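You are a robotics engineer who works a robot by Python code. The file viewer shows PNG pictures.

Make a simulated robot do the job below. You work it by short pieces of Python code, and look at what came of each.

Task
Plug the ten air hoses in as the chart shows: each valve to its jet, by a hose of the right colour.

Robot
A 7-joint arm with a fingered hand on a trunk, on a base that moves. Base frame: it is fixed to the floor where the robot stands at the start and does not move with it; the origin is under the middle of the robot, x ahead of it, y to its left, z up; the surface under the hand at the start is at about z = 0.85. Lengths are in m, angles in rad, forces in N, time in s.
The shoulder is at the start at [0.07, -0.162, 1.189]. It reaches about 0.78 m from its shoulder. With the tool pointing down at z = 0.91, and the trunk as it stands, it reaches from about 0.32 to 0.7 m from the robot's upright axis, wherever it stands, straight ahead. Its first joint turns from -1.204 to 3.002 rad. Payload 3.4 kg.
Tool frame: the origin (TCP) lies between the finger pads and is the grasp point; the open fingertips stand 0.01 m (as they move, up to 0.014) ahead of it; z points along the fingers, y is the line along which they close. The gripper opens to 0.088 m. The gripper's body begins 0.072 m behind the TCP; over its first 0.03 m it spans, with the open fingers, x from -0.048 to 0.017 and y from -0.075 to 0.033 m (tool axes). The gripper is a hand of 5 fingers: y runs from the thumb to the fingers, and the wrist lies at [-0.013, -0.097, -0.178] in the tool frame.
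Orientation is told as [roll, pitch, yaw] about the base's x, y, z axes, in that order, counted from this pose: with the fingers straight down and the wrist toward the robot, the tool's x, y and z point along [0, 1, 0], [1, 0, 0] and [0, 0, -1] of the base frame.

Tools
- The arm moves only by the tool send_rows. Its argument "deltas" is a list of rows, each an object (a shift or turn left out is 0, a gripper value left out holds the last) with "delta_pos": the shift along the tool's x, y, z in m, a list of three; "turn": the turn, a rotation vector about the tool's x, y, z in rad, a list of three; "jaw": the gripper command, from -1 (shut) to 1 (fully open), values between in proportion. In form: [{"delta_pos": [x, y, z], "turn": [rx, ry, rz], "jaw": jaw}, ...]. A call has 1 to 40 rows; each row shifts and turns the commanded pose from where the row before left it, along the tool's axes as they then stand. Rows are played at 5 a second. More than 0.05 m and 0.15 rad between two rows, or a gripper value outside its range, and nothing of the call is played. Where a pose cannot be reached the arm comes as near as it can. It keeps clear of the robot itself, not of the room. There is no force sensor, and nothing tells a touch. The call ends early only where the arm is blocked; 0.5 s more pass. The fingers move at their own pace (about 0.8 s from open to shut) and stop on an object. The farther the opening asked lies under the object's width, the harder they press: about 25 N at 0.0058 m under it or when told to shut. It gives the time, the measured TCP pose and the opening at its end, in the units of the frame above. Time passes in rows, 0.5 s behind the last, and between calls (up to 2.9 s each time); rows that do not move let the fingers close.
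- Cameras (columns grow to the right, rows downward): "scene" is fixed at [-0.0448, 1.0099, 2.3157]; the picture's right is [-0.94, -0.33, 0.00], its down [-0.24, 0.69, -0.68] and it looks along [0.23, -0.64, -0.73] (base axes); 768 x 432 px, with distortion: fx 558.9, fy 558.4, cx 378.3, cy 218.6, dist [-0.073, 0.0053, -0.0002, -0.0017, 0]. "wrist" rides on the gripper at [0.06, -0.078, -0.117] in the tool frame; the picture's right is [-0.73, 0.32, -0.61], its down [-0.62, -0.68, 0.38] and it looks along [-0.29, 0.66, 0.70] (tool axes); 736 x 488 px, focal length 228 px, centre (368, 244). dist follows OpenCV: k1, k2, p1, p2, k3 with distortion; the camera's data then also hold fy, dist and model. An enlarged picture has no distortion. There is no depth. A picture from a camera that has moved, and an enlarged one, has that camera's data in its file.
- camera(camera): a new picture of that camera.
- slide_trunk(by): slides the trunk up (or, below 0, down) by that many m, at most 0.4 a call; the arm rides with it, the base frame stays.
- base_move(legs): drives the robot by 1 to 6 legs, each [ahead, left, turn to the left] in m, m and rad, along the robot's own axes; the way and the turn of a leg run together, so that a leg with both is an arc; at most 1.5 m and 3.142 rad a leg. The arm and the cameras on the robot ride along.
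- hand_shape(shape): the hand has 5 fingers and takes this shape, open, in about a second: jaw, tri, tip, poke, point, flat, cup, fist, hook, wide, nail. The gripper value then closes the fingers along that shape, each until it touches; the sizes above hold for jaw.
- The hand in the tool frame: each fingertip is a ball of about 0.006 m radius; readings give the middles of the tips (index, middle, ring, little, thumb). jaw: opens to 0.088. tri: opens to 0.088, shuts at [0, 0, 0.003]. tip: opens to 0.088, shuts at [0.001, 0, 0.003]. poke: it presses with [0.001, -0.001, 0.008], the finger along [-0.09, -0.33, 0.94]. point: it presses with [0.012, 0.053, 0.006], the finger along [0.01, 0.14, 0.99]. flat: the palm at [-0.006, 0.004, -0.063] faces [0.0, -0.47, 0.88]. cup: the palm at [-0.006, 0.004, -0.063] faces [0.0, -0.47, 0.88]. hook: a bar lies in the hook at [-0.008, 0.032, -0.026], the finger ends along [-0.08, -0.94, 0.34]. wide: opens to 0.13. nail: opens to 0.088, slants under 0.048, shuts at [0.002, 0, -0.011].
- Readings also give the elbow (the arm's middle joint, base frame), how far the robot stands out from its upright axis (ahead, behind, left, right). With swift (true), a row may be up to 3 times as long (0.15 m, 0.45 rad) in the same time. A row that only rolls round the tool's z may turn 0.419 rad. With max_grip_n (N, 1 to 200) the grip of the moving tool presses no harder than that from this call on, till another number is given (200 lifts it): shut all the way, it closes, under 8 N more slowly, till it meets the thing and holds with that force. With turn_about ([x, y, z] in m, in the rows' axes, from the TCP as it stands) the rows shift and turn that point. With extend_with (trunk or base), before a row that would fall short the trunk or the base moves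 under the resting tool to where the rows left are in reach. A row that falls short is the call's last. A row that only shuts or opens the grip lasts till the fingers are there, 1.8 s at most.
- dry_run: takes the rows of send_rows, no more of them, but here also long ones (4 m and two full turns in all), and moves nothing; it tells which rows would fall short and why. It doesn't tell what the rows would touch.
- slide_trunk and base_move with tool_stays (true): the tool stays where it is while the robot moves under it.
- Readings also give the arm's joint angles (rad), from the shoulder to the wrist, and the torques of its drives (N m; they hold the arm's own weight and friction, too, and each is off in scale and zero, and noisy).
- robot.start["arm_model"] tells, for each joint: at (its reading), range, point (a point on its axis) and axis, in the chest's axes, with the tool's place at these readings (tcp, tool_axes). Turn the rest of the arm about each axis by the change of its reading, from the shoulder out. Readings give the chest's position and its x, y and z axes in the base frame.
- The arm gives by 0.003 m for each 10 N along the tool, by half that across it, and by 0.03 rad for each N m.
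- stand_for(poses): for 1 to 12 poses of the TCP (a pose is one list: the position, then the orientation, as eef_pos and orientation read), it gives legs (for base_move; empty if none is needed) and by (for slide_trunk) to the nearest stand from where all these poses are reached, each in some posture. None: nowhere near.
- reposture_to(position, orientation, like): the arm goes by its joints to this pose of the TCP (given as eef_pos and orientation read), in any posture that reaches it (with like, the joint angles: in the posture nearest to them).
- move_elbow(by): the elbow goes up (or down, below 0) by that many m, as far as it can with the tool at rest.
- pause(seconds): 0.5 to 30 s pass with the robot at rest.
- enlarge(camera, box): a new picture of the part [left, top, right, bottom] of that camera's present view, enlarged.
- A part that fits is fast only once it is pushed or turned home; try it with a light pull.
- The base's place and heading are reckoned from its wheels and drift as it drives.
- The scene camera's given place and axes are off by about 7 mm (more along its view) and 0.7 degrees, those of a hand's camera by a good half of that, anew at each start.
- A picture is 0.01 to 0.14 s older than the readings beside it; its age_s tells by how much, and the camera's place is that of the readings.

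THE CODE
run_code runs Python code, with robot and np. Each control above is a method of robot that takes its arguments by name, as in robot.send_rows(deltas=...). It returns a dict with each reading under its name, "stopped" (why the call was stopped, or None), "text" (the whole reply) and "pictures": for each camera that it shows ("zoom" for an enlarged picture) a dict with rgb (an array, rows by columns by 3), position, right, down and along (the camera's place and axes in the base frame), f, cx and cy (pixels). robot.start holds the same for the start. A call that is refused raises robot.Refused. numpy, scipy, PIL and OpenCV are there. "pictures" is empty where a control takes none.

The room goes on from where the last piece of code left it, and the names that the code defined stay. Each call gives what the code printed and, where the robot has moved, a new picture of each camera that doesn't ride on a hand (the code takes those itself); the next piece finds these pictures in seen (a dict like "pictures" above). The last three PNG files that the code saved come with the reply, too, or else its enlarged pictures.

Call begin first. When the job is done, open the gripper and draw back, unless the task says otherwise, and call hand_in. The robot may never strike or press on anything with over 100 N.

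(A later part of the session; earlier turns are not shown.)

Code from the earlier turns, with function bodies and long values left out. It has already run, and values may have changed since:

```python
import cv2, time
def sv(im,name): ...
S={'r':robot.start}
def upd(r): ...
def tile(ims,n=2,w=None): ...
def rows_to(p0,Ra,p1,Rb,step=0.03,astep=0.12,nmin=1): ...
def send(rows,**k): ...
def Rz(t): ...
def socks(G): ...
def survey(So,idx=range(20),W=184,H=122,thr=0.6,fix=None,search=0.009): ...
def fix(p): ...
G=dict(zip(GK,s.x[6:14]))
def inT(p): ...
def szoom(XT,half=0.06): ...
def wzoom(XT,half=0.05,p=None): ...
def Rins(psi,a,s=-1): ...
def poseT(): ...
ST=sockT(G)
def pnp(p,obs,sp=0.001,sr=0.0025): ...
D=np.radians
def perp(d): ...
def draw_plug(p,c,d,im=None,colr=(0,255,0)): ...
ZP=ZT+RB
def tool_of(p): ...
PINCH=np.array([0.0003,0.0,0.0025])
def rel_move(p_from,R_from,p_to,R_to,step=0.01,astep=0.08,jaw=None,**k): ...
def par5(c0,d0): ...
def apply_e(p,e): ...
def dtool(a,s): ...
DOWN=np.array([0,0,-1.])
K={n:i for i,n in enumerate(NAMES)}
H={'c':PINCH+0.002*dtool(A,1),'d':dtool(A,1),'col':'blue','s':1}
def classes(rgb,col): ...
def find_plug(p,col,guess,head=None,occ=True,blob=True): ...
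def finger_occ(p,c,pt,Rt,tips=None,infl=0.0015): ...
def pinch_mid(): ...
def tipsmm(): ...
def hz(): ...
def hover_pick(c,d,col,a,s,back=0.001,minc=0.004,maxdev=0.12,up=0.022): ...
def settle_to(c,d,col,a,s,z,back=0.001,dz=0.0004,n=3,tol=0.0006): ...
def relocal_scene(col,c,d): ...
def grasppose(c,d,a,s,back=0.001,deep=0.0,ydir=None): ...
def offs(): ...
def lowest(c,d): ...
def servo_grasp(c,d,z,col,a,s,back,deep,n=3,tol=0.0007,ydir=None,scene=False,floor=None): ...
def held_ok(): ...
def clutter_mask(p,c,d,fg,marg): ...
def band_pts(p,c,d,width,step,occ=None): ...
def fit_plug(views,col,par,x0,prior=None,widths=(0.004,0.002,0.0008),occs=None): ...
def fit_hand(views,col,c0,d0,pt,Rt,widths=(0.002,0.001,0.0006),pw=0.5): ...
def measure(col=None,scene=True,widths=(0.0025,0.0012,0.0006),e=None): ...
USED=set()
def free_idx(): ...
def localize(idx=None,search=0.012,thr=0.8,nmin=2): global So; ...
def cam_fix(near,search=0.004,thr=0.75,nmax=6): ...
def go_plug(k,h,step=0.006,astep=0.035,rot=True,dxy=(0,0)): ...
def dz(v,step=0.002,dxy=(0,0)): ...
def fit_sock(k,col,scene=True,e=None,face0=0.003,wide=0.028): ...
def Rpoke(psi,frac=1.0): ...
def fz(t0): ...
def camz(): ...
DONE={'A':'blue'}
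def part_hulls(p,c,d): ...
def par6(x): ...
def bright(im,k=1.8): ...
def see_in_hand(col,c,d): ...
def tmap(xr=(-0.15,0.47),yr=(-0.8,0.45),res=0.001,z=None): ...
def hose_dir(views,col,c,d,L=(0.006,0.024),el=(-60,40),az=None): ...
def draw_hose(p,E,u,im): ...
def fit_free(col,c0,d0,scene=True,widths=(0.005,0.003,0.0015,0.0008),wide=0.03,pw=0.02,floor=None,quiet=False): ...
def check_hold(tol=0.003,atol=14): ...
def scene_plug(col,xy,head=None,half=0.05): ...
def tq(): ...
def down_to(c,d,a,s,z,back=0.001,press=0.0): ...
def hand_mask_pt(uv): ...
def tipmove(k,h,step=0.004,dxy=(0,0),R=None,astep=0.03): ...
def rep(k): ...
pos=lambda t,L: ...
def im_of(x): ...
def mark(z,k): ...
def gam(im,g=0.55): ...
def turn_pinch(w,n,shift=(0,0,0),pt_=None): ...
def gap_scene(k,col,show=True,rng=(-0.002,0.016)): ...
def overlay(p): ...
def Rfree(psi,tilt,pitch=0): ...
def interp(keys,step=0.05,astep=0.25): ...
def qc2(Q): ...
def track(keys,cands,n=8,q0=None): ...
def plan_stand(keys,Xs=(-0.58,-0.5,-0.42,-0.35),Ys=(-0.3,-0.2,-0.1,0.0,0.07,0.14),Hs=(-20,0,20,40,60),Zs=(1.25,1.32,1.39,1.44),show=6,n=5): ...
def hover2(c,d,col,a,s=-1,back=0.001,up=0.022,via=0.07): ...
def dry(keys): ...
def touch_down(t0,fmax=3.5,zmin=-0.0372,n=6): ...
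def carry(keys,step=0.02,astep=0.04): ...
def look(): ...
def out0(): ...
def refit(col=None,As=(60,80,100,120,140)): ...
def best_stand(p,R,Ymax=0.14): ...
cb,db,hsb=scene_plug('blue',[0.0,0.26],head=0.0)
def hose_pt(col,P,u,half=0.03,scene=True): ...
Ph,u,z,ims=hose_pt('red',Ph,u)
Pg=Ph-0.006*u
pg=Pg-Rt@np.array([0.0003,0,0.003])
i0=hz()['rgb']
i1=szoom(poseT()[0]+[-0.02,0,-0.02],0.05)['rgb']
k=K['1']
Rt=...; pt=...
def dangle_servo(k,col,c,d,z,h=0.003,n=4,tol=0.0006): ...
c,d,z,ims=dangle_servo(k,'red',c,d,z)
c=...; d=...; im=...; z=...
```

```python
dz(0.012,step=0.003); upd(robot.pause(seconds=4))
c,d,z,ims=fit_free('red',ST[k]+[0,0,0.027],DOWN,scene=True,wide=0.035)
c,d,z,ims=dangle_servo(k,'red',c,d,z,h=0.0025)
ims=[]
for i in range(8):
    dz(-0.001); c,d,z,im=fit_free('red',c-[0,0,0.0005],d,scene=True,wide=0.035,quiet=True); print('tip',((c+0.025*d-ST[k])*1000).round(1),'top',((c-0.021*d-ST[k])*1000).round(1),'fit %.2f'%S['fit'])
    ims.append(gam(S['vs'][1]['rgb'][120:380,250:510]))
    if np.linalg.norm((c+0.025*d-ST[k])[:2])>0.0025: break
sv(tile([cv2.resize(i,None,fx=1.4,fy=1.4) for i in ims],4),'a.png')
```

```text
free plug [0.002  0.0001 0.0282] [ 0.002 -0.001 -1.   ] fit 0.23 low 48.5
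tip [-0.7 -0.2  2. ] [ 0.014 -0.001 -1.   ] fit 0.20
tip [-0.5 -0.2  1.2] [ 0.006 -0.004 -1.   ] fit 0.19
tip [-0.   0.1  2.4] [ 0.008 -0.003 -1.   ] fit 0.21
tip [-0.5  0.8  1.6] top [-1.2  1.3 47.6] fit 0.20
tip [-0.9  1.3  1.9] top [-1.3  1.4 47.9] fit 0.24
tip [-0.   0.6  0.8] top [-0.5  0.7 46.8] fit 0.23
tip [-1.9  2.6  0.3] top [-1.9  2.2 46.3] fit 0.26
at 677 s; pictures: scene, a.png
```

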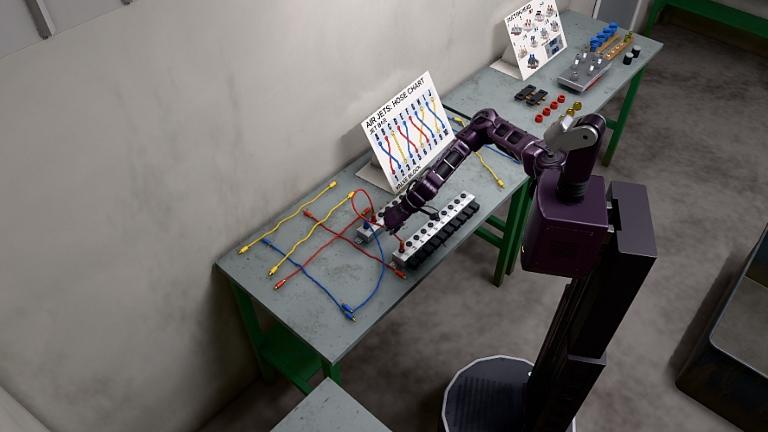

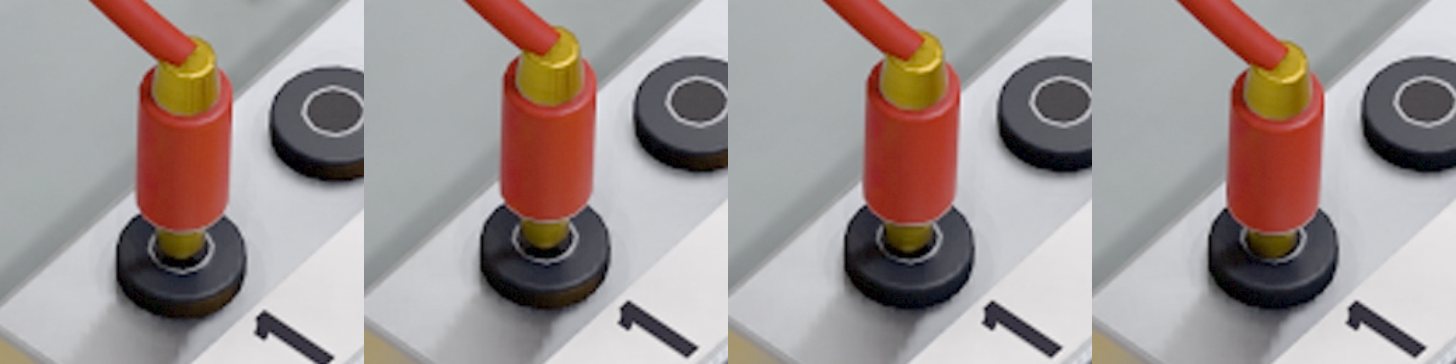

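```python
def fit_near(k,col,c0,d0,scene=True,widths=(0.003,0.0015,0.0008),wide=0.035,pw=0.02):
    idx=[i for i in sorted(free_idx(),key=lambda i:np.linalg.norm(ST[i]-ST[k])) if i!=k][:5]
    p=survey(socks(G),idx=idx,fix=fix,search=0.004,thr=0.75); e=None
    if p['obs']: e,m=pnp(inT(fix(p)),p['obs'])
    z=wzoom(c0,wide)
    if e is not None: z=apply_e(z,e)
    pt,Rt=tool_of(z); vs=[z]+([szoom(c0,0.035)] if scene else []); par=par5(np.array(c0,float),np.array(d0,float)/np.linalg.norm(d0))
    x,er=fit_plug(vs,col,par,np.zeros(5),lambda x:x*pw,widths,[finger_occ(v,c0,pt,Rt) for v in vs]); c,d=par(x); S['vs']=vs; S['fit']=er
    print(' tip',((c+0.025*d-ST[k])*1000).round(1),'top',((c-0.021*d-ST[k])*1000).round(1),'fit %.2f'%er,'e',None if e is None else (e[:3]*1000).round(1),len(p['obs']))
    return c,d,z,[draw_plug(v,c,d) for v in vs]
c,d,z,im=fit_near(k,'red',c,d)
ims=[]
for i in range(8):
    top=c-0.021*d; v=np.clip((ST[k]-top)[:2]*0.6,-0.001,0.001)
    dz(-0.0012,dxy=v); c,d,z,im=fit_near(k,'red',c-[0,0,0.0005],d)
    ims.append(gam(S['vs'][1]['rgb'][120:380,250:510]))
    if np.linalg.norm((c+0.025*d-ST[k])[:2])>0.003: break
sv(tile([cv2.resize(i,None,fx=1.4,fy=1.4) for i in ims],4),'a.png')
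```

```text
tip [-1.6  1.8 -0.3] top [-1.5  1.8 45.7] fit 0.20 e [ 0.2 -0.1 -0.3] 3
 tip [ 0.4  0.9 -0.9] top [-0.4  1.4 45.1] fit 0.20 e [ 0.4  0.2 -0. ] 3
 tip [ 0.1 -9.1 -0.1] top [-0.8 -0.2 45.1] fit 0.21 e [ 0.1  0.8 -0.5] 3
at 679 s; pictures: scene, a.png
```

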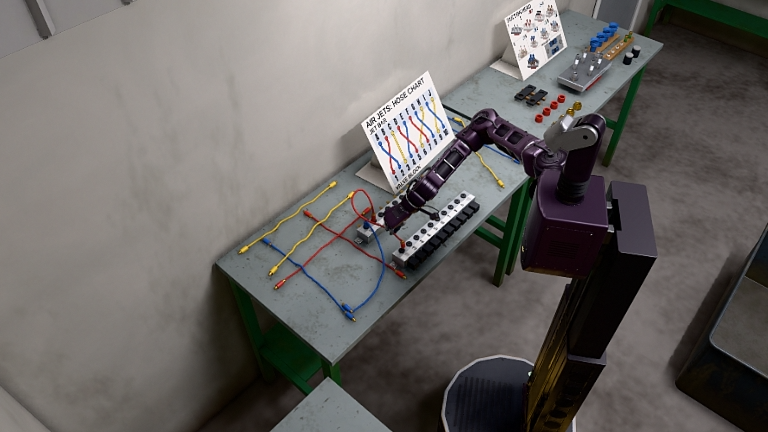

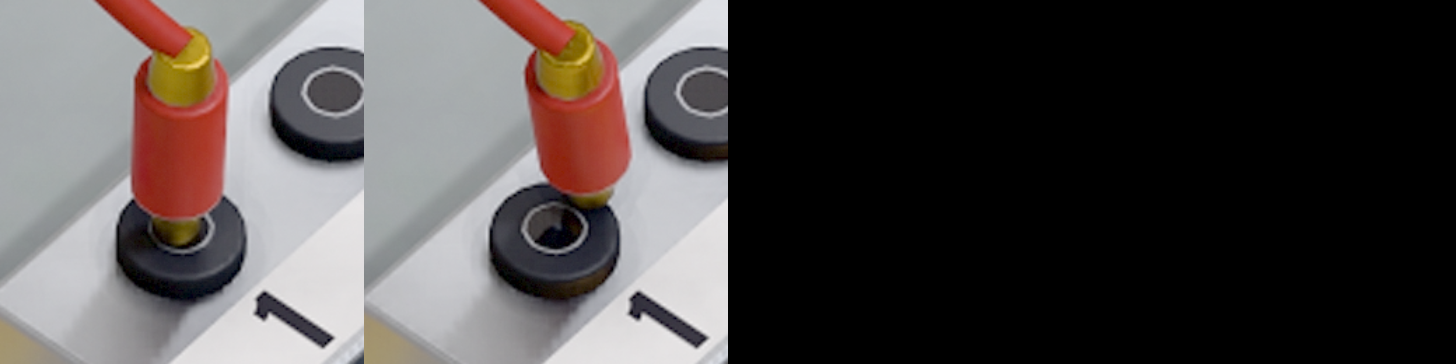

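```python
dz(0.008,step=0.004); upd(robot.pause(seconds=1))
pt,Rt=poseT(); J=Rt.T@(c-0.021*d+[0,0,0.006]-pt); print(J)
R1=Rz(D(45))@Rt
def atJ(Pj,R): return (np.array(Pj)-R@J,R)
kk=[atJ([0.03,-0.05,0.055],Rz(D(15))@Rt),atJ([0.066,-0.125,0.05],R1),atJ([0.066,-0.125,0.012],R1)]
k2=[atJ([0.066,-0.122,0.0],R1),atJ([0.066,-0.105,-0.006],R1),atJ([0.066,-0.088,-0.02],R1),atJ([0.066,-0.076,-0.034],R1)]
print(k2[-1][0])
if dry(kk+k2):
    carry(kk,step=0.008); upd(robot.pause(seconds=3)); i0=szoom([0.07,-0.1,-0.01],0.05)['rgb']
    carry(k2,step=0.004); print(tipsmm())
    sv(tile([i0,szoom([0.07,-0.1,-0.02],0.05)['rgb'],wzoom([0.066,-0.1,ZP],0.05)['rgb']],2),'a.png')
```

```text
[ 0.0384 -0.0144  0.0106]
[ 0.0895 -0.047  -0.0139]
8 rows every row is in reach
fingertips at the last pose, as now bent (base frame): [[0.358, -0.201, 0.878], [0.352, -0.209, 0.
[[1.1, 6.3, 4.2], [-6.9, -1.4, -49.4], [0.0, -7.4, 3.6]]
at 694 s; pictures: scene, a.png
```

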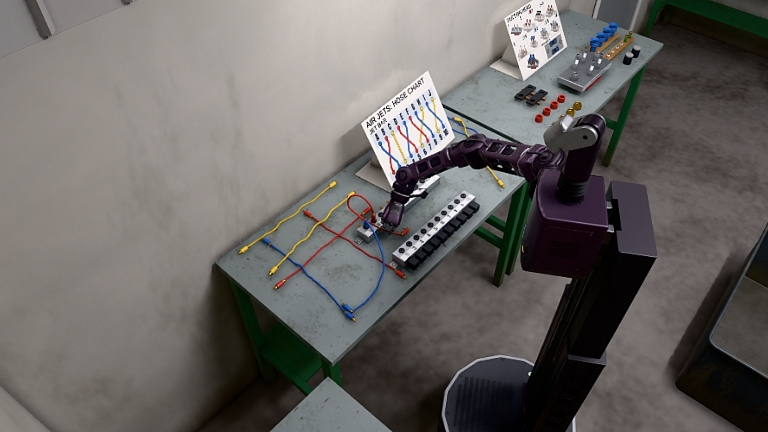

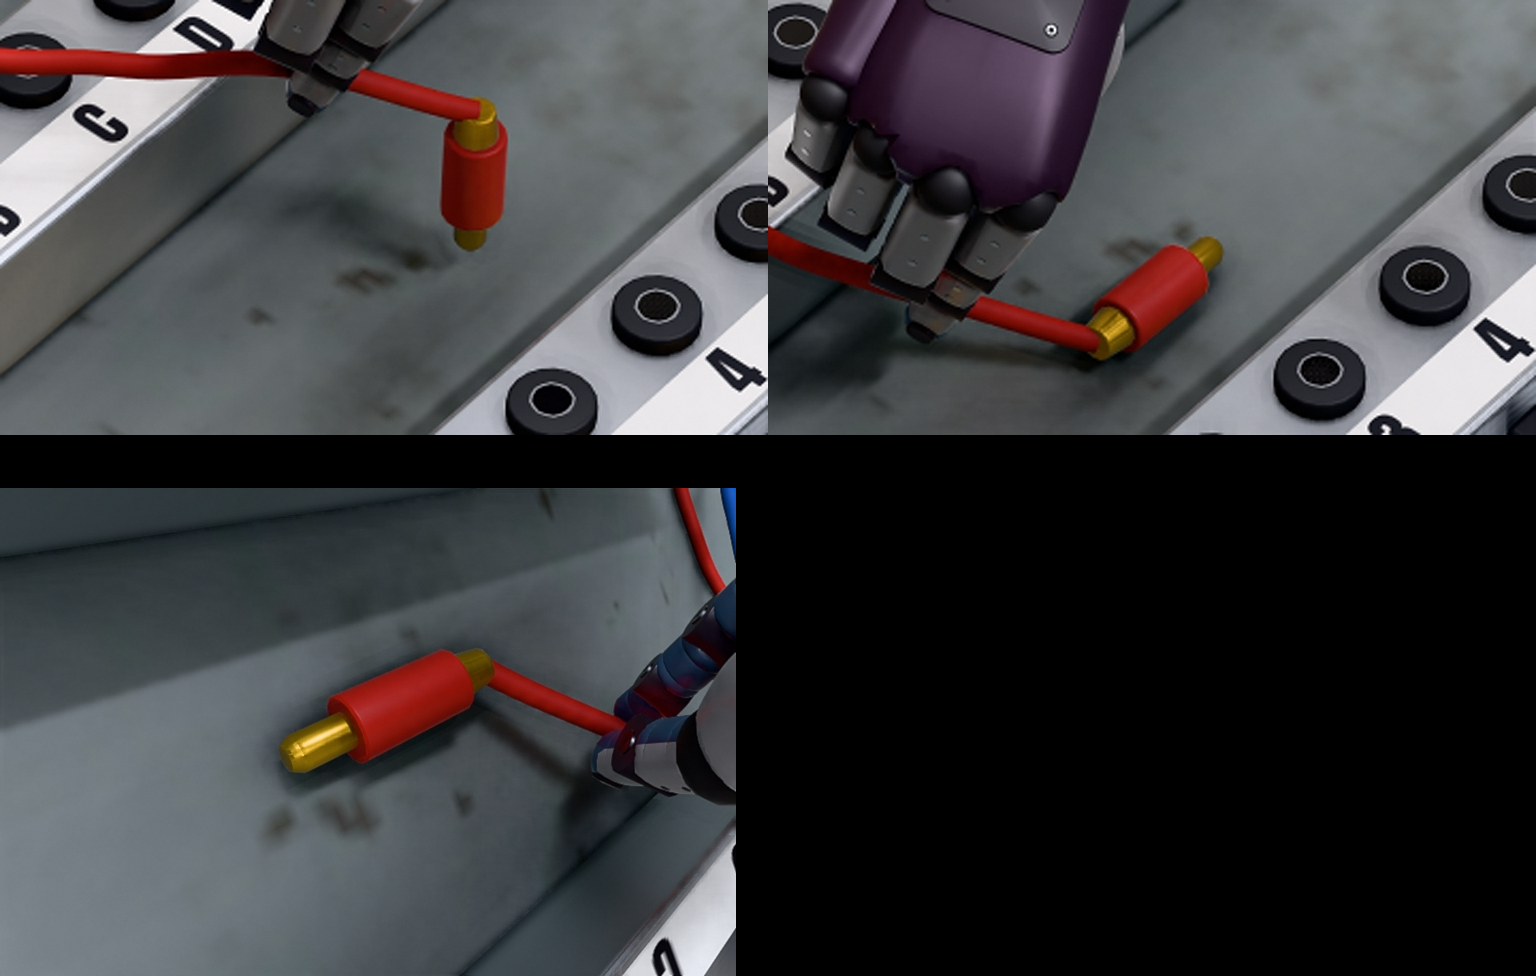

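```python
dz(0.0,dxy=(0.007,0.0)); send([{'jaw':-0.5},{}],max_grip_n=11)
pt,Rt=poseT(); carry([(pt+[0,0,0.03],None),(pt+[-0.02,-0.03,0.09],None)],step=0.01)
c,d,hs=scene_plug('red',[0.062,-0.098],head=D(-90))
sv(draw_plug(hs,c,d),'a.png')
```

```text
scene plug [ 0.0671 -0.0868 -0.0381] [-0.041 -0.999  0.   ] 0.2
at 699 s; pictures: scene, a.png
```

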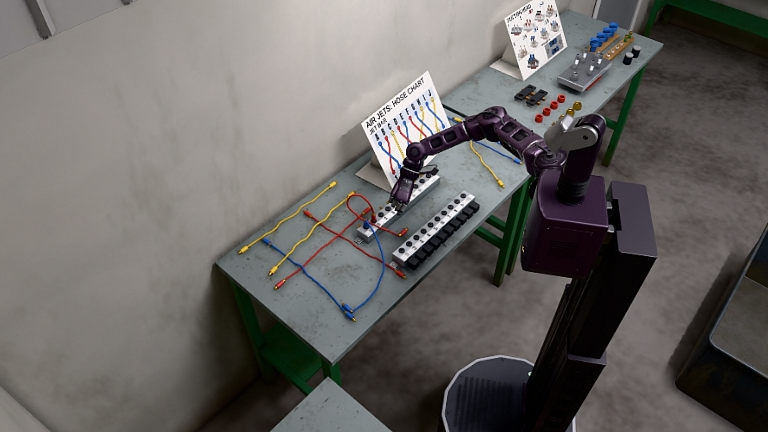

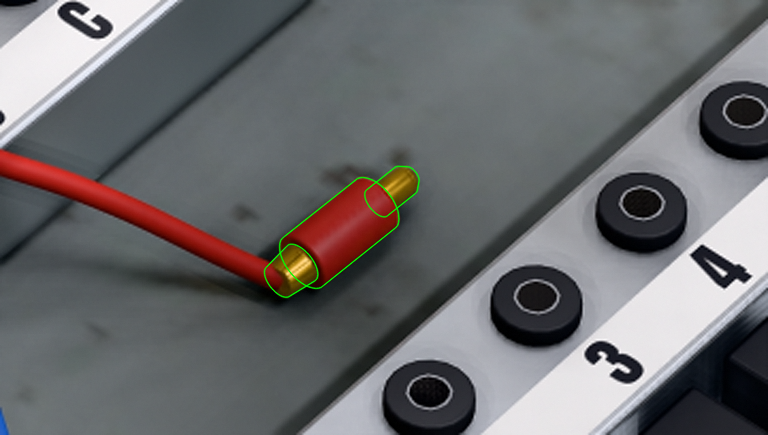

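```python
def sep(): 
    t_=np.array(S['r']['fingertips']); return np.linalg.norm(t_[0]-t_[4])
def close_lift(c,d,col,a,z,back=0.003,lift=(0,0,0.04),fmax=3.0):
    H['col']=col; t0=down_to(c,d,a,-1,z,back=back); touch_down(t0,fmax=fmax)
    send([{'jaw':-1},{}],max_grip_n=11); print(tipsmm())
    if sep()<0.019: raise RuntimeError('nothing pinched')
    pt,Rt=poseT(); lift=np.array(lift,float); carry([(pt+[0,0,0.008],None)],step=0.004); carry([(pt+lift,None)],step=0.01)
    H.update(col=col,s=-1,c=PINCH+back*dtool(a,-1),d=dtool(a,-1))
    if sep()<0.019: raise RuntimeError('lost')
    look(); print(out0())
def ok_hold(tol=2.0):
    if sep()<0.018: raise RuntimeError('plug lost')
    if abs(out0()[0])>tol or H['err']>0.55: raise RuntimeError('hold doubtful %s err %.2f'%(out0(),H['err']))
a=D(60); col='red'
c,d,z=hover2(c,d,col,a,back=0.003); i0=draw_plug(z,c,d)
close_lift(c,d,col,a,z,lift=(0,0,0.05))
sv(tile([i0]+H['ims'],2),'a.png')
```

```text
plug [ 0.0671 -0.087  -0.0381] [-0.039 -0.999  0.   ] 0.21 q [ 1.23  0.56 -2.18  1.36  0.7  -1.33  1.74]
 z -0.0315 fz 1.7
 z -0.0336 fz 1.3
 z -0.0356 fz 3.6
[[0.9, 10.5, 3.0], [-7.1, -2.5, -43.3], [0.2, -12.3, 2.1]]
plug c [ 0.0668 -0.0869  0.012 ] d [-0.077 -0.996  0.033] err 0.23 | tool c [-1.7 -0.4  4.3] d [-0.882 -0.039  0.47 ] a 62.0 w 0.0105 out 0.7 along 2.6
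(np.float64(1.1), np.float64(3.2))
at 710 s; pictures: scene, a.png
```

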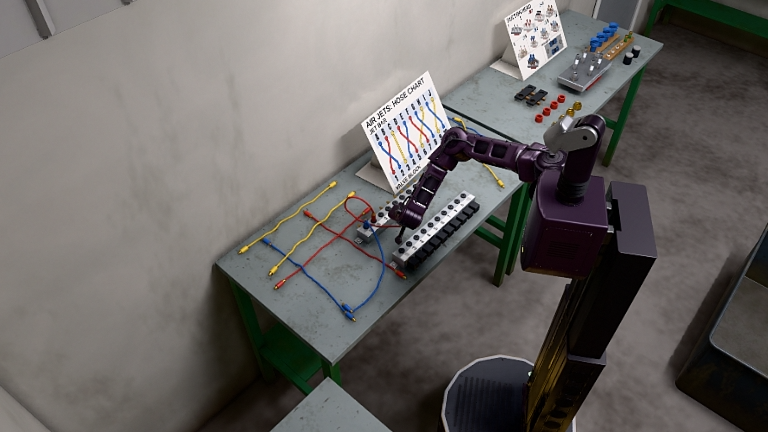

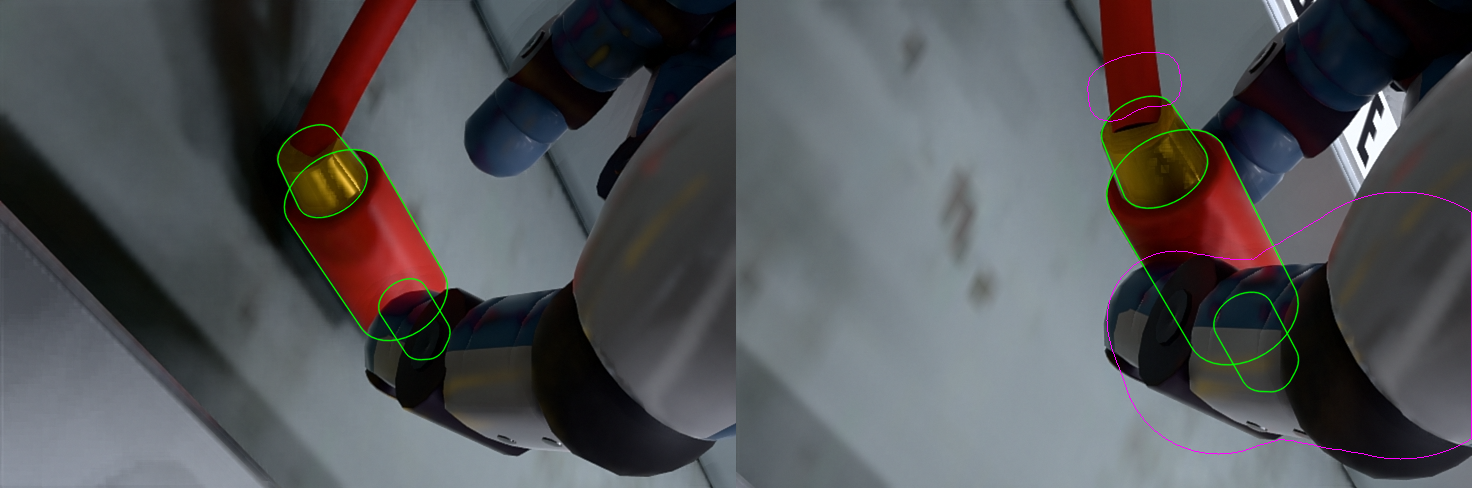

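```python
def over(k,psi,tilt,h=0.012,via=None,step=0.01,astep=0.035):
    R=Rins(D(psi),D(tilt)); tip=H['c']+0.0215*H['d']; pf=ST[k]+[0,0,h]-R@tip
    kk=(via or [])+[(pf+[0,0,0.012],R)]
    if not dry(kk+[(ST[k]+[0,0,0.008],Rins(D(psi),D(32)))]): raise RuntimeError('no reach')
    carry(kk,step=step,astep=astep)
    if sep()<0.018: raise RuntimeError('plug lost')
    refit(As=(np.degrees(np.arctan2(abs(H['d'][0]),H['d'][2]))+np.array([0,15,30]))); measure(); rep(k); ok_hold(2.5)
k=K['1']
over(k,18,55,via=[([0.04,-0.04,0.05],Rins(D(8),D(10)))])
sv(tile(H['ims'],2),'a.png')
```

```text
7 rows every row is in reach
fingertips at the last pose, as now bent (base frame): [[0.304, -0.124, 0.901], [0.287, -0.156, 0.
plug c [-0.0008  0.0012  0.0461] d [-0.049 -0.419 -0.907] err 0.24 | tool c [-1.9 -0.9  3.5] d [-0.962 -0.179  0.206] a 77.9 w 0.0103 out 0.5 along 2.5
(np.float64(1.7), np.float64(3.2))
plug c [0.0002 0.0029 0.047 ] d [ 0.068 -0.235 -0.97 ] err 0.36 | tool c [-0.4  0.6  4.1] d [-0.934 -0.013  0.357] a 69.1 w 0.0103 out 1.2 along 1.2
   tip ball [ 1.6 -2.1 26.2] tilt 14.2 gap 34.4 tips [[0.0, 11.2, 4.4], [-0.3, -12.3, 1.4]]
at 720 s; pictures: scene, a.png
```

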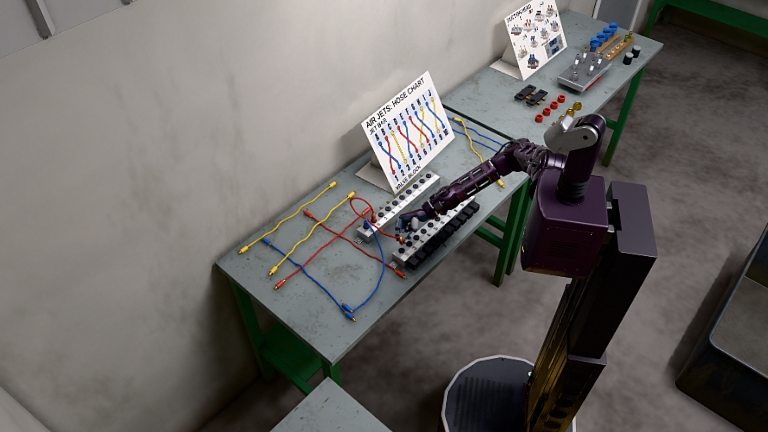

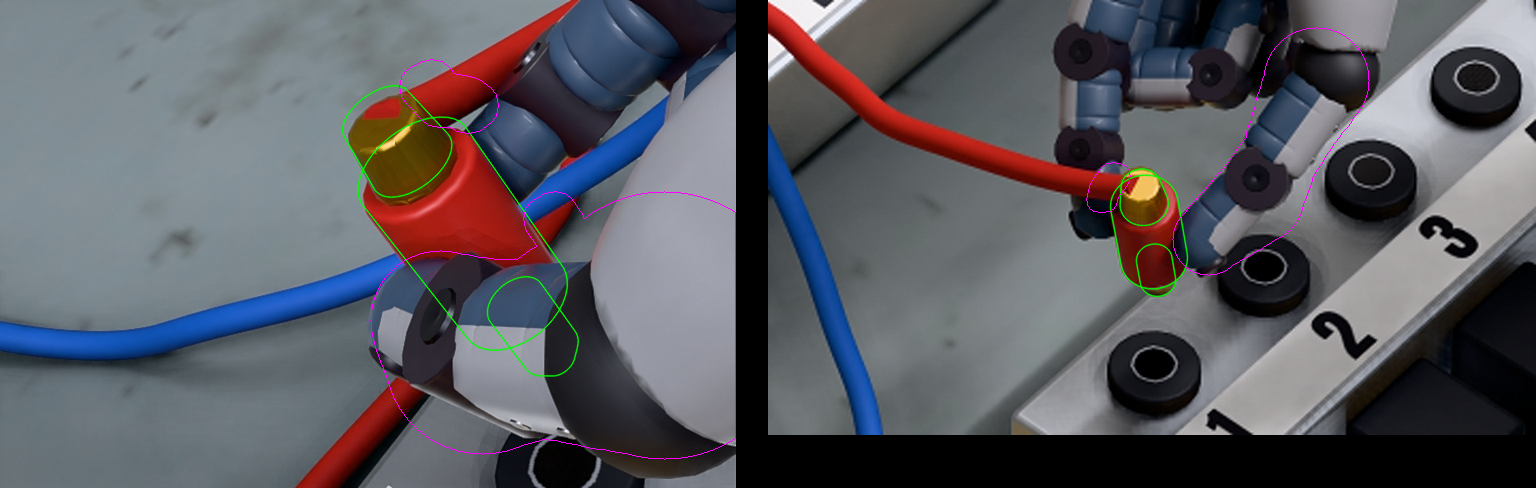

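```python
def efix(k):
    idx=[i for i in sorted(free_idx(),key=lambda i:np.linalg.norm(ST[i]-ST[k])) if i!=k][:12]
    p=survey(socks(G),idx=idx,fix=fix,search=0.004,thr=0.78)
    if len(p['obs'])<2: return None
    e,m=pnp(inT(fix(p)),p['obs']); return e if m<0.3 and np.abs(e[:3]).max()<0.004 else None
def meas(k):
    if sep()<0.017: raise RuntimeError('plug lost')
    e=efix(k); measure(e=e); rep(k); return H['cw']+0.0215*H['dw']-ST[k]
def enter(k):
    for i in range(3):
        tipmove(k,0.0075 if i==0 else 0.006); tp=meas(k); ok_hold(2.8)
        if np.linalg.norm(tp[:2])<0.001 and tp[2]<0.009: break
    S['t0']=tq(); tipmove(k,0.0005,step=0.002); tp=meas(k); print('fz %.1f'%fz(S['t0'])); return tp
def swing(k,n=8,sink=0.0005):
    for i in range(n):
        tilt=np.degrees(np.arccos(-H['dw'][2])); tp=H['cw']+0.0215*H['dw']-ST[k]
        if tilt<5: break
        if np.linalg.norm(tp[:2])>0.005: raise RuntimeError('tip off the hole')
        v=(ST[k]-H['cw'])[:2]; L=np.linalg.norm(v); v=v/L*min(L,0.003)
        dz(-sink if tilt<30 else 0.0003,dxy=v); meas(k); print('fz %.1f'%fz(S['t0']))
tp=enter(k); ims=list(H['ims']); swing(k)
sv(tile(ims+H['ims'],2),'a.png')
```

```text
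plug c [-0.0032  0.0061  0.0268] d [ 0.052 -0.227 -0.973] err 0.30 | tool c [-1.4  0.4  4.8] d [-0.929 -0.03   0.369] a 68.3 w 0.0103 out 1.5 along 2.4
   tip ball [-2.1  1.3  5.9] tilt 13.4 gap 14.1 tips [[0.0, 11.2, 4.4], [-0.3, -12.3, 1.4]]
plug c [-0.0013  0.0049  0.0272] d [ 0.049 -0.22  -0.974] err 0.30 | tool c [-1.4  0.3  4.7] d [-0.925 -0.029  0.378] a 67.8 w 0.0103 out 1.4 along 2.4
   tip ball [-0.2  0.2  6.2] tilt 13.0 gap 14.5 tips [[0.0, 11.2, 4.4], [-0.3, -12.3, 1.4]]
plug c [-0.0001  0.0048  0.0223] d [ 0.009 -0.193 -0.981] err 0.29 | tool c [-0.8  0.1  4.8] d [-0.909 -0.059  0.412] a 65.6 w 0.0103 out 1.6 along 1.9
   tip ball [0.1 0.7 1.2] tilt 11.1 gap 9.5 tips [[0.0, 11.2, 4.4], [1.3, -12.2, 2.3]]
fz 1.3
plug c [0.0006 0.0016 0.0224] d [-0.019 -0.063 -0.998] err 0.30 | tool c [-0.6  0.2  5.1] d [-0.847 -0.047  0.529] a 58.0 w 0.0103 out 1.7 along 2.1
   tip ball [0.1 0.2 1. ] tilt 3.8 gap 9.5 tips [[0.0, 11.2, 4.4], [1.3, -12.2, 2.3]]
fz 2.9
at 723 s; pictures: scene, a.png
```

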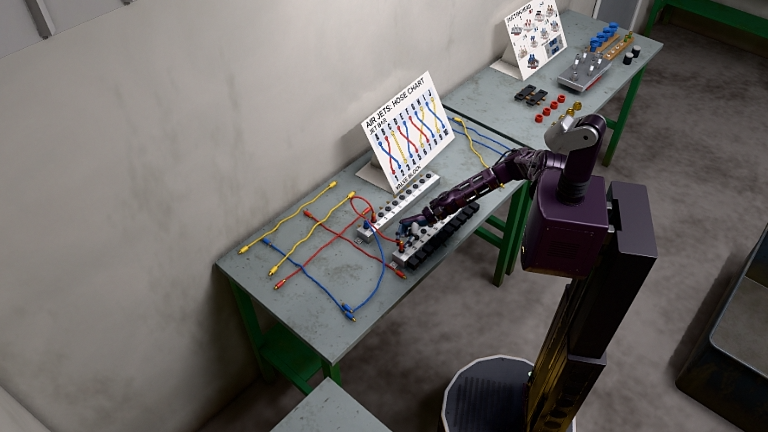

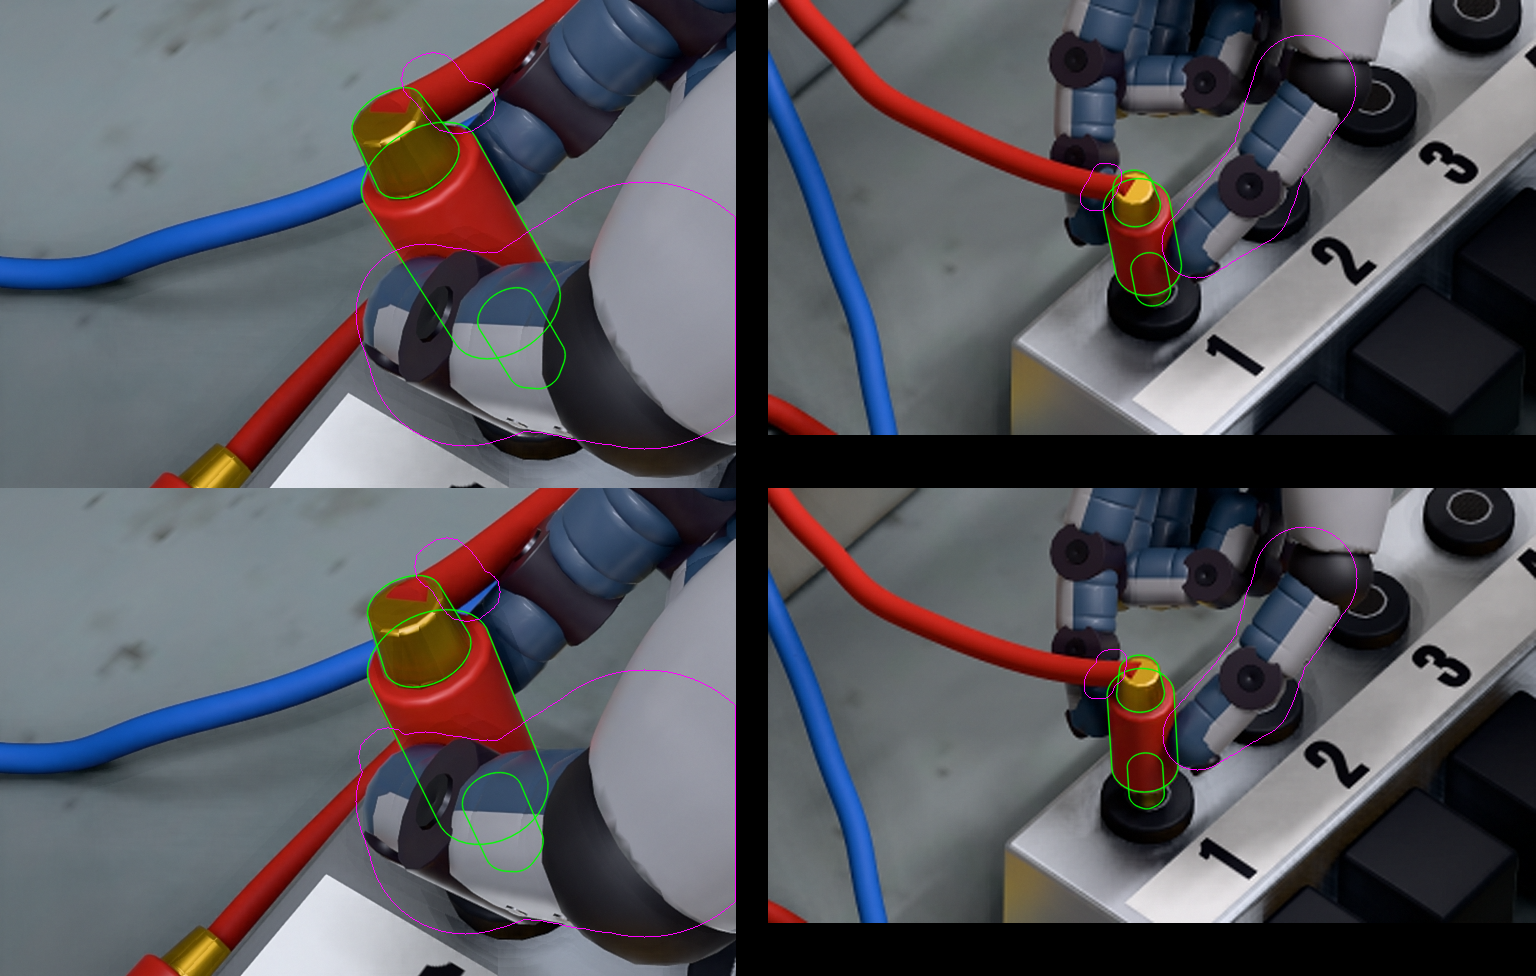

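```python
def gapnow(): return (H['cw']+0.013*H['dw'])[2]
def push(k,n=14,fmax=26,grip=(17,28),steep=33):
    send([{'jaw':-1}],max_grip_n=grip[0]); firm=False
    for i in range(n):
        g=gapnow(); f=fz(S['t0'])
        if g<0.0009 or f>fmax: break
        if g<0.0068 and not firm: send([{'jaw':-1}],max_grip_n=grip[1]); firm=True
        top=H['cw']-ST[k]; v=np.clip(-top[:2]*0.5,-0.001,0.001); pt,Rt=poseT(); ht=np.degrees(np.arccos(-Rt[2,2]))
        if ht>steep+2 and g<0.009: turn_pinch(Rt[:,1]*D(-min(5,ht-steep)),3,shift=(v[0],v[1],-0.0015))
        else: dz(-0.0015,dxy=v)
        if sep()<0.017: print('fingers off'); break
        e=efix(k); measure(e=e); rep(k); print('   fz %.1f tcp z %.4f hand tilt %.0f'%(fz(S['t0']),poseT()[0][2],ht))
push(k,n=10)
sv(tile(H['ims'],2),'a.png')
```

```text
plug c [0.0004 0.0015 0.0213] d [-0.007 -0.063 -0.998] err 0.32 | tool c [-0.1  0.1  4.7] d [-0.85  -0.037  0.526] a 58.2 w 0.0097 out 1.6 along 1.5
   tip ball [ 0.3  0.1 -0.1] tilt 3.7 gap 8.3 tips [[0.6, 9.8, 3.4], [1.3, -12.2, 2.3]]
   fz 5.9 tcp z 0.0227 hand tilt 55
plug c [0.0005 0.0005 0.0208] d [-0.018 -0.027 -0.999] err 0.32 | tool c [0.4 0.4 4.8] d [-0.775 -0.033  0.632] a 50.8 w 0.008 out 1.8 along 1.3
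   tip ball [ 0.2 -0.1 -0.6] tilt 1.9 gap 7.9 tips [[0.6, 9.8, 3.4], [1.9, -11.4, 1.7]]
   fz 5.1 tcp z 0.0226 hand tilt 55
plug c [-0.0011  0.0028  0.0203] d [ 0.03  -0.069 -0.997] err 0.36 | tool c [1.7 0.3 3.3] d [-0.757 -0.005  0.653] a 49.2 w 0.008 out 1.5 along -0.5
   tip ball [-0.5  1.3 -1.2] tilt 4.3 gap 7.3 tips [[0.5, 10.2, 3.9], [1.9, -11.4, 1.7]]
   fz 6.4 tcp z 0.0208 hand tilt 50
plug c [0.0003 0.0019 0.0203] d [ 0.007 -0.09  -0.996] err 0.41 | tool c [2.1 0.9 3.8] d [-0.711 -0.026  0.703] a 45.3 w 0.0081 out 2.2 along -0.4
   tip ball [ 0.4 -0.  -1.1] tilt 5.2 gap 7.3 tips [[0.5, 10.2, 3.9], [1.9, -11.4, 1.7]]
   fz 7.4 tcp z 0.0211 hand tilt 45
plug c [0.0009 0.0012 0.0184] d [-0.032 -0.046 -0.998] err 0.32 | tool c [1.9 0.6 4.6] d [-0.601 -0.056  0.797] a 37.0 w 0.0081 out 2.5 along 0.7
   tip ball [ 0.2  0.2 -3.1] tilt 3.2 gap 5.4 tips [[0.5, 10.2, 3.9], [3.7, -11.3, 1.9]]
   fz 9.9 tcp z 0.0204 hand tilt 40
plug c [0.0009 0.0009 0.0177] d [-0.034 -0.034 -0.999] err 0.31 | tool c [3.1 1.2 4.8] d [-0.559 -0.055  0.827] a 34.1 w 0.0071 out 3.6 along 0.3
   tip ball [ 0.1  0.1 -3.8] tilt 2.8 gap 4.7 tips [[0.3, 10.1, 3.9], [3.6, -9.7, 1.6]]
   fz 12.4 tcp z 0.0187 hand tilt 35
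plug c [0.001  0.0009 0.0174] d [-0.033 -0.035 -0.999] err 0.32 | tool c [3.4 1.4 4.6] d [-0.56  -0.056  0.827] a 34.1 w 0.0067 out 3.8 along -0.0
   tip ball [ 0.3  0.2 -4.1] tilt 2.8 gap 4.4 tips [[0.3, 10.1, 3.9], [3.6, -9.7, 1.6]]
   fz 15.8 tcp z 0.0190 hand tilt 33
plug c [0.0011 0.0005 0.017 ] d [-0.034 -0.018 -0.999] err 0.30 | tool c [3.8 1.6 4.5] d [-0.547 -0.053  0.836] a 33.2 w 0.0067 out 4.0 along -0.4
   tip ball [ 0.4  0.1 -4.4] tilt 2.2 gap 4.0 tips [[0.3, 10.1, 3.9], [5.1, -10.3, 2.2]]
   fz 18.2 tcp z 0.0170 hand tilt 33
plug c [0.0012 0.0005 0.0165] d [-0.037 -0.019 -0.999] err 0.30 | tool c [4.3 1.8 4.2] d [-0.546 -0.058  0.836] a 33.2 w 0.0067 out 4.3 along -0.8
   tip ball [ 0.4  0.1 -4.9] tilt 2.4 gap 3.6 tips [[0.3, 10.1, 3.9], [5.1, -10.3, 2.2]]
   fz 19.8 tcp z 0.0168 hand tilt 33
plug c [0.0013 0.0004 0.0164] d [-0.036 -0.013 -0.999] err 0.31 | tool c [4.6 1.9 4.1] d [-0.542 -0.057  0.838] a 32.9 w 0.0067 out 4.5 along -1.1
   tip ball [ 0.5  0.1 -5.1] tilt 2.2 gap 3.4 tips [[0.3, 10.1, 3.9], [6.2, -11.0, 2.5]]
   fz 21.3 tcp z 0.0163 hand tilt 33
at 732 s; pictures: scene, a.png
```

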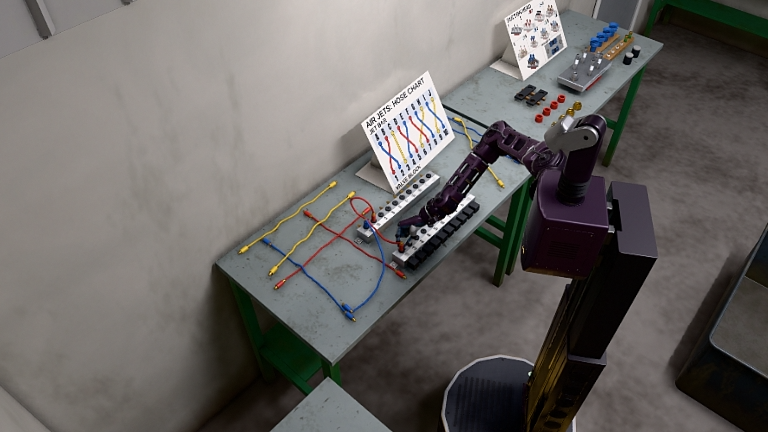

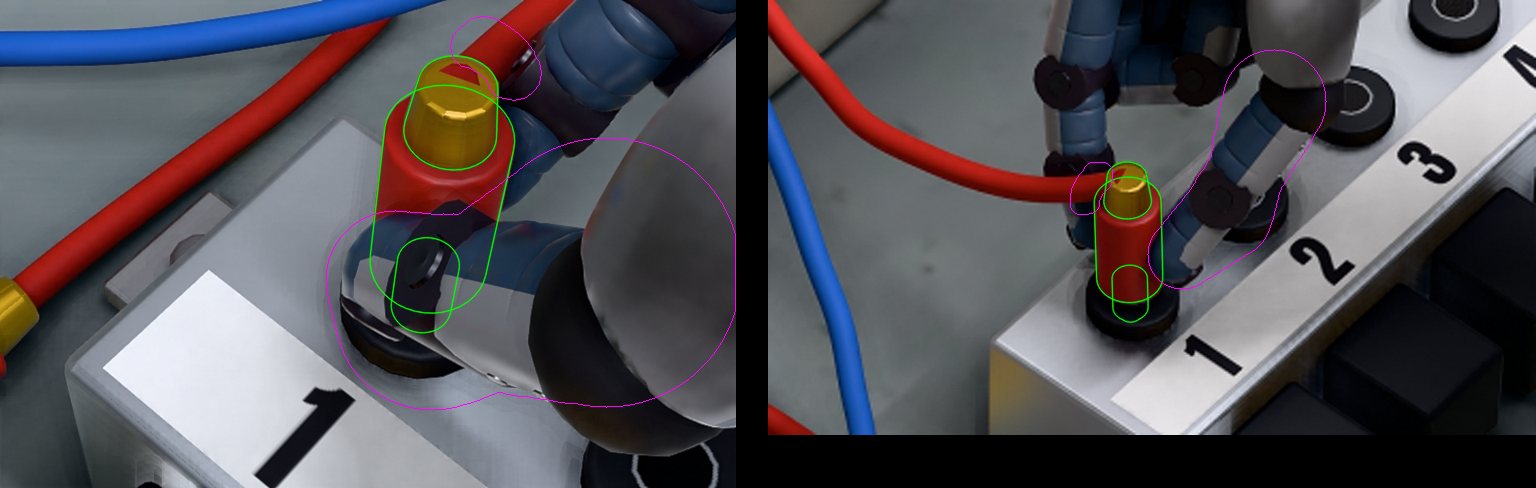

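```python
for dxy_,dv in (((-0.002,0.001),0),((-0.002,0.001),0),((-0.001,0.0),-0.001),((0,0),-0.0015)):
    dz(dv,dxy=dxy_); measure(e=efix(k)); rep(k); print('   fz %.1f'%fz(S['t0']),poseT()[0])
    if gapnow()<0.0009 or sep()<0.016: break
sv(tile(H['ims'],2),'a.png')
```

```text
plug c [0.001  0.0004 0.0139] d [-0.028 -0.019 -0.999] err 0.30 | tool c [4.5 2.4 4.2] d [-0.548 -0.049  0.835] a 33.3 w 0.0067 out 4.4 along -1.0
   tip ball [ 0.4  0.  -7.5] tilt 2.0 gap 0.9 tips [[1.6, 11.2, 4.7], [5.8, -8.8, 2.1]]
   fz 18.7 [ 0.001  -0.0038  0.0148]
plug c [0.0011 0.     0.0116] d [ 0.061 -0.074 -0.995] err 0.44 | tool c [3.5 4.5 4.3] d [-0.613  0.017  0.79 ] a 37.8 w 0.0067 out 3.6 along -0.4
   tip ball [ 2.4 -1.5 -9.8] tilt 5.5 gap -1.3 tips [[1.6, 11.2, 4.7], [6.9, -8.0, 3.1]]
   fz 19.5 [-0.0016 -0.0045  0.0134]
at 734 s; pictures: scene, a.png
```

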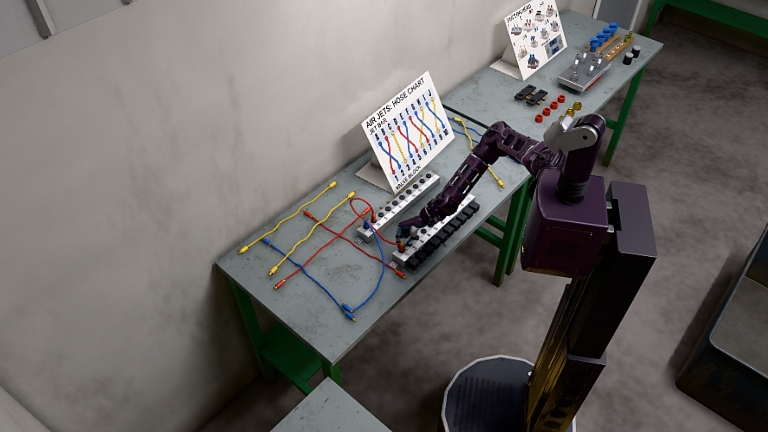

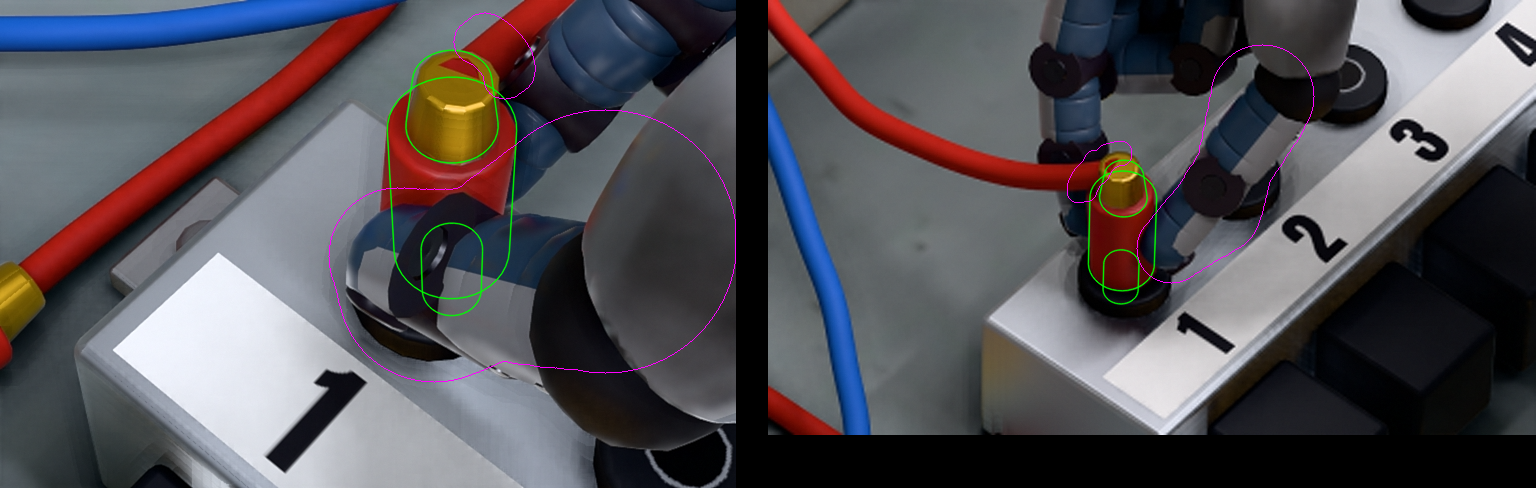

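```python
def release(k,col,ease=0.006,jaw=-0.5,dist=0.035):
    dz(ease,step=0.002); print('fz %.1f'%fz(S['t0']))
    send([{'jaw':jaw},{}],max_grip_n=11)
    pt,Rt=poseT(); v=-Rt[:,2]; v[2]=0; v/=np.linalg.norm(v)
    carry([(pt+v*0.012+[0,0,0.012],None),(pt+v*dist+[0,0,dist],None)],step=0.006)
    g,c,d,im,vs=fit_sock(k,col,e=efix(k),face0=0.0); return g,im
g,im=release(k,'red'); g2,i2=gap_scene(k,'red')
sv(tile(im+[szoom([0.08,0.02,0.03],0.13)['rgb']],2),'a.png')
```

```text
fz 4.0
1 gap 0.7 mm tilt [ 1.8 -1.6] xy [-0.1  0.1] fit 0.33
1 collar gap -0.8 score 0.81 dx 0
at 738 s; pictures: scene, a.png
```

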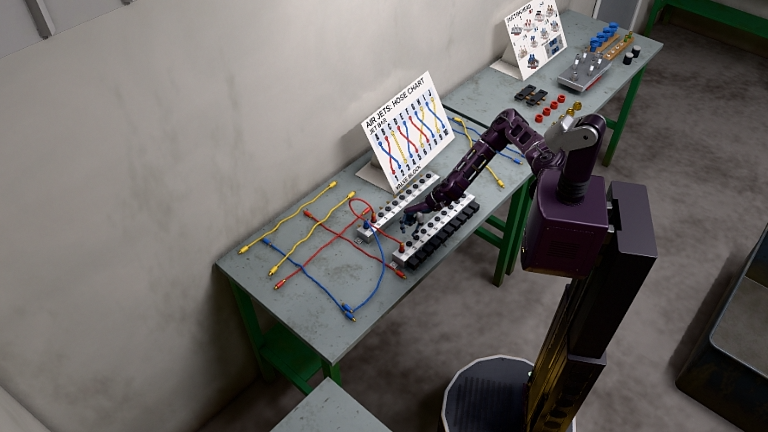

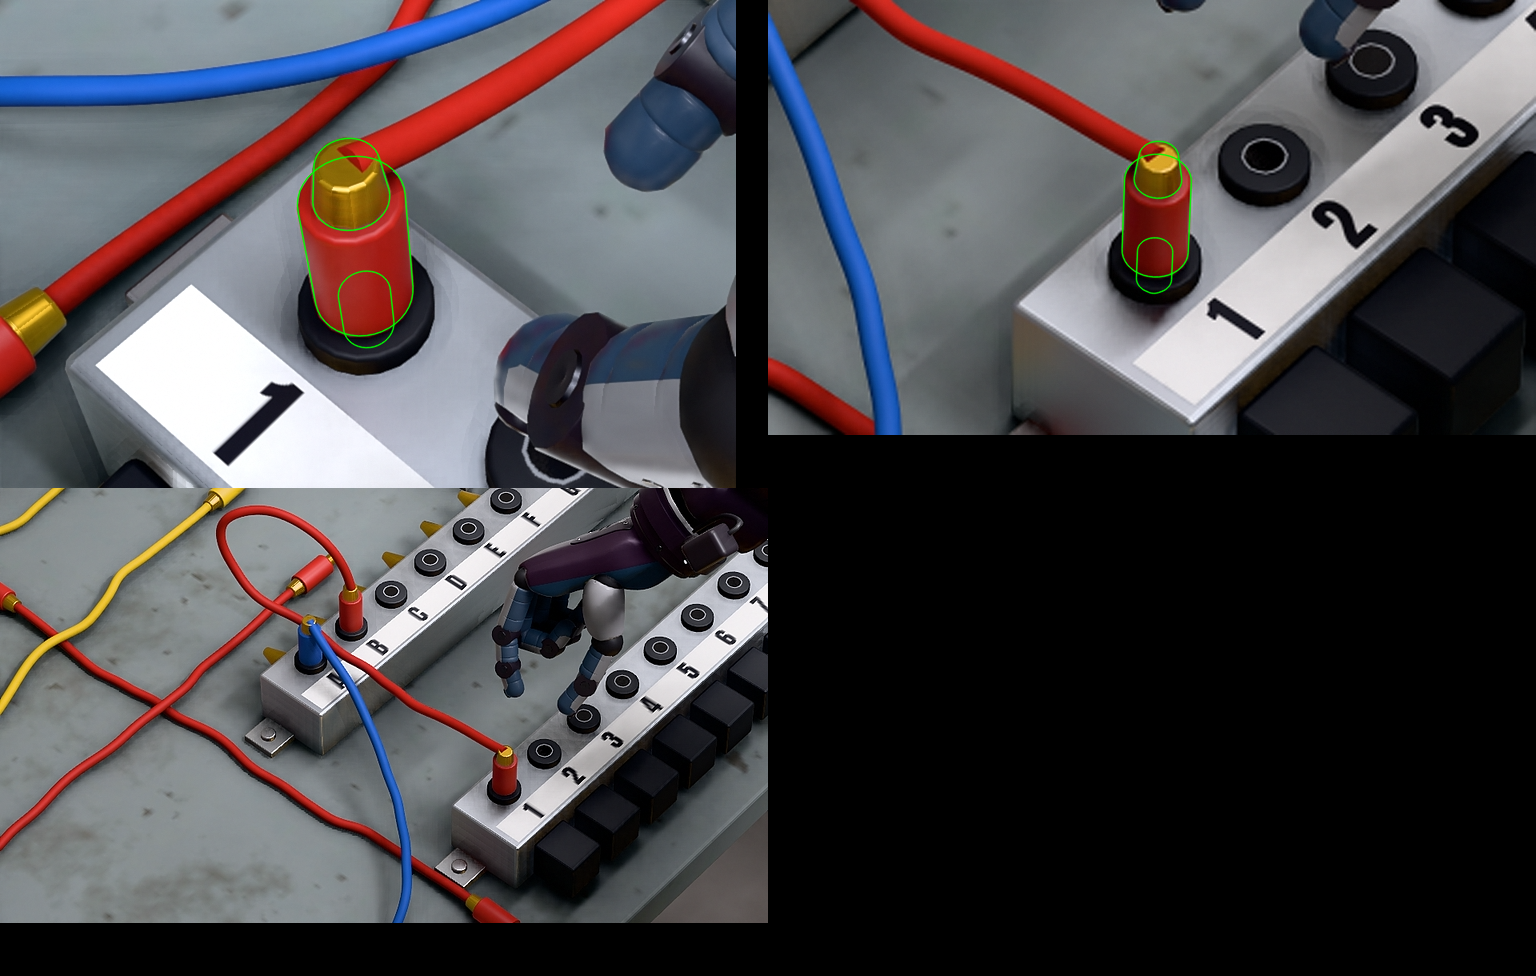

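```python
USED.add(K['1']); DONE['1']='red'
send([{'jaw':-0.8}],max_grip_n=11)
pt,Rt=poseT()
kk=[(pt+[-0.02,-0.01,0.07],Rins(D(15),D(20))),([-0.05,0.1,0.12],Rins(D(10),0)),([-0.05,0.245,0.01],Rins(D(5),0))]
if dry(kk+[([-0.05,0.31,-0.034],Rins(D(5),0))]): carry(kk,step=0.03,astep=0.12)
z=wzoom([-0.03,0.27,ZP],0.05); c2,d2,e=find_plug(z,'blue',[-0.035,0.277],np.pi,blob=False); c1,d1,e1=find_plug(z,'blue',cb,0.0,blob=False); print(c2,d2,e,c1,d1,e1)
sv(draw_plug(z,c1,d1,draw_plug(z,c2,d2)),'a.png')
```

```text
6 rows would fall short: row 6 (row 6: the arm would meet the robot's body; short by 0.021 m and 0.0 rad; the last pose is in reach with the trunk moved by -0.15 m; with extend_with the robot looks for a place from which the rows are in reach)
fingertips at the last pose, as now bent (base frame): [[0.38, 0.175, 0.86], [0.365, 0.172, 0.903], [0.358, 0.159, 0.909], [0.354, 0.151, 0.915], [0.36, 0.181, 0.861]]
[-0.0321  0.2777 -0.0381] [-0.9968  0.0799  0.    ] 0.28017445822008813 [-0.0083  0.262  -0.0381] [ 0.9944 -0.1055  0.    ] 0.2989417738610202
at 740 s; pictures: scene, a.png
```

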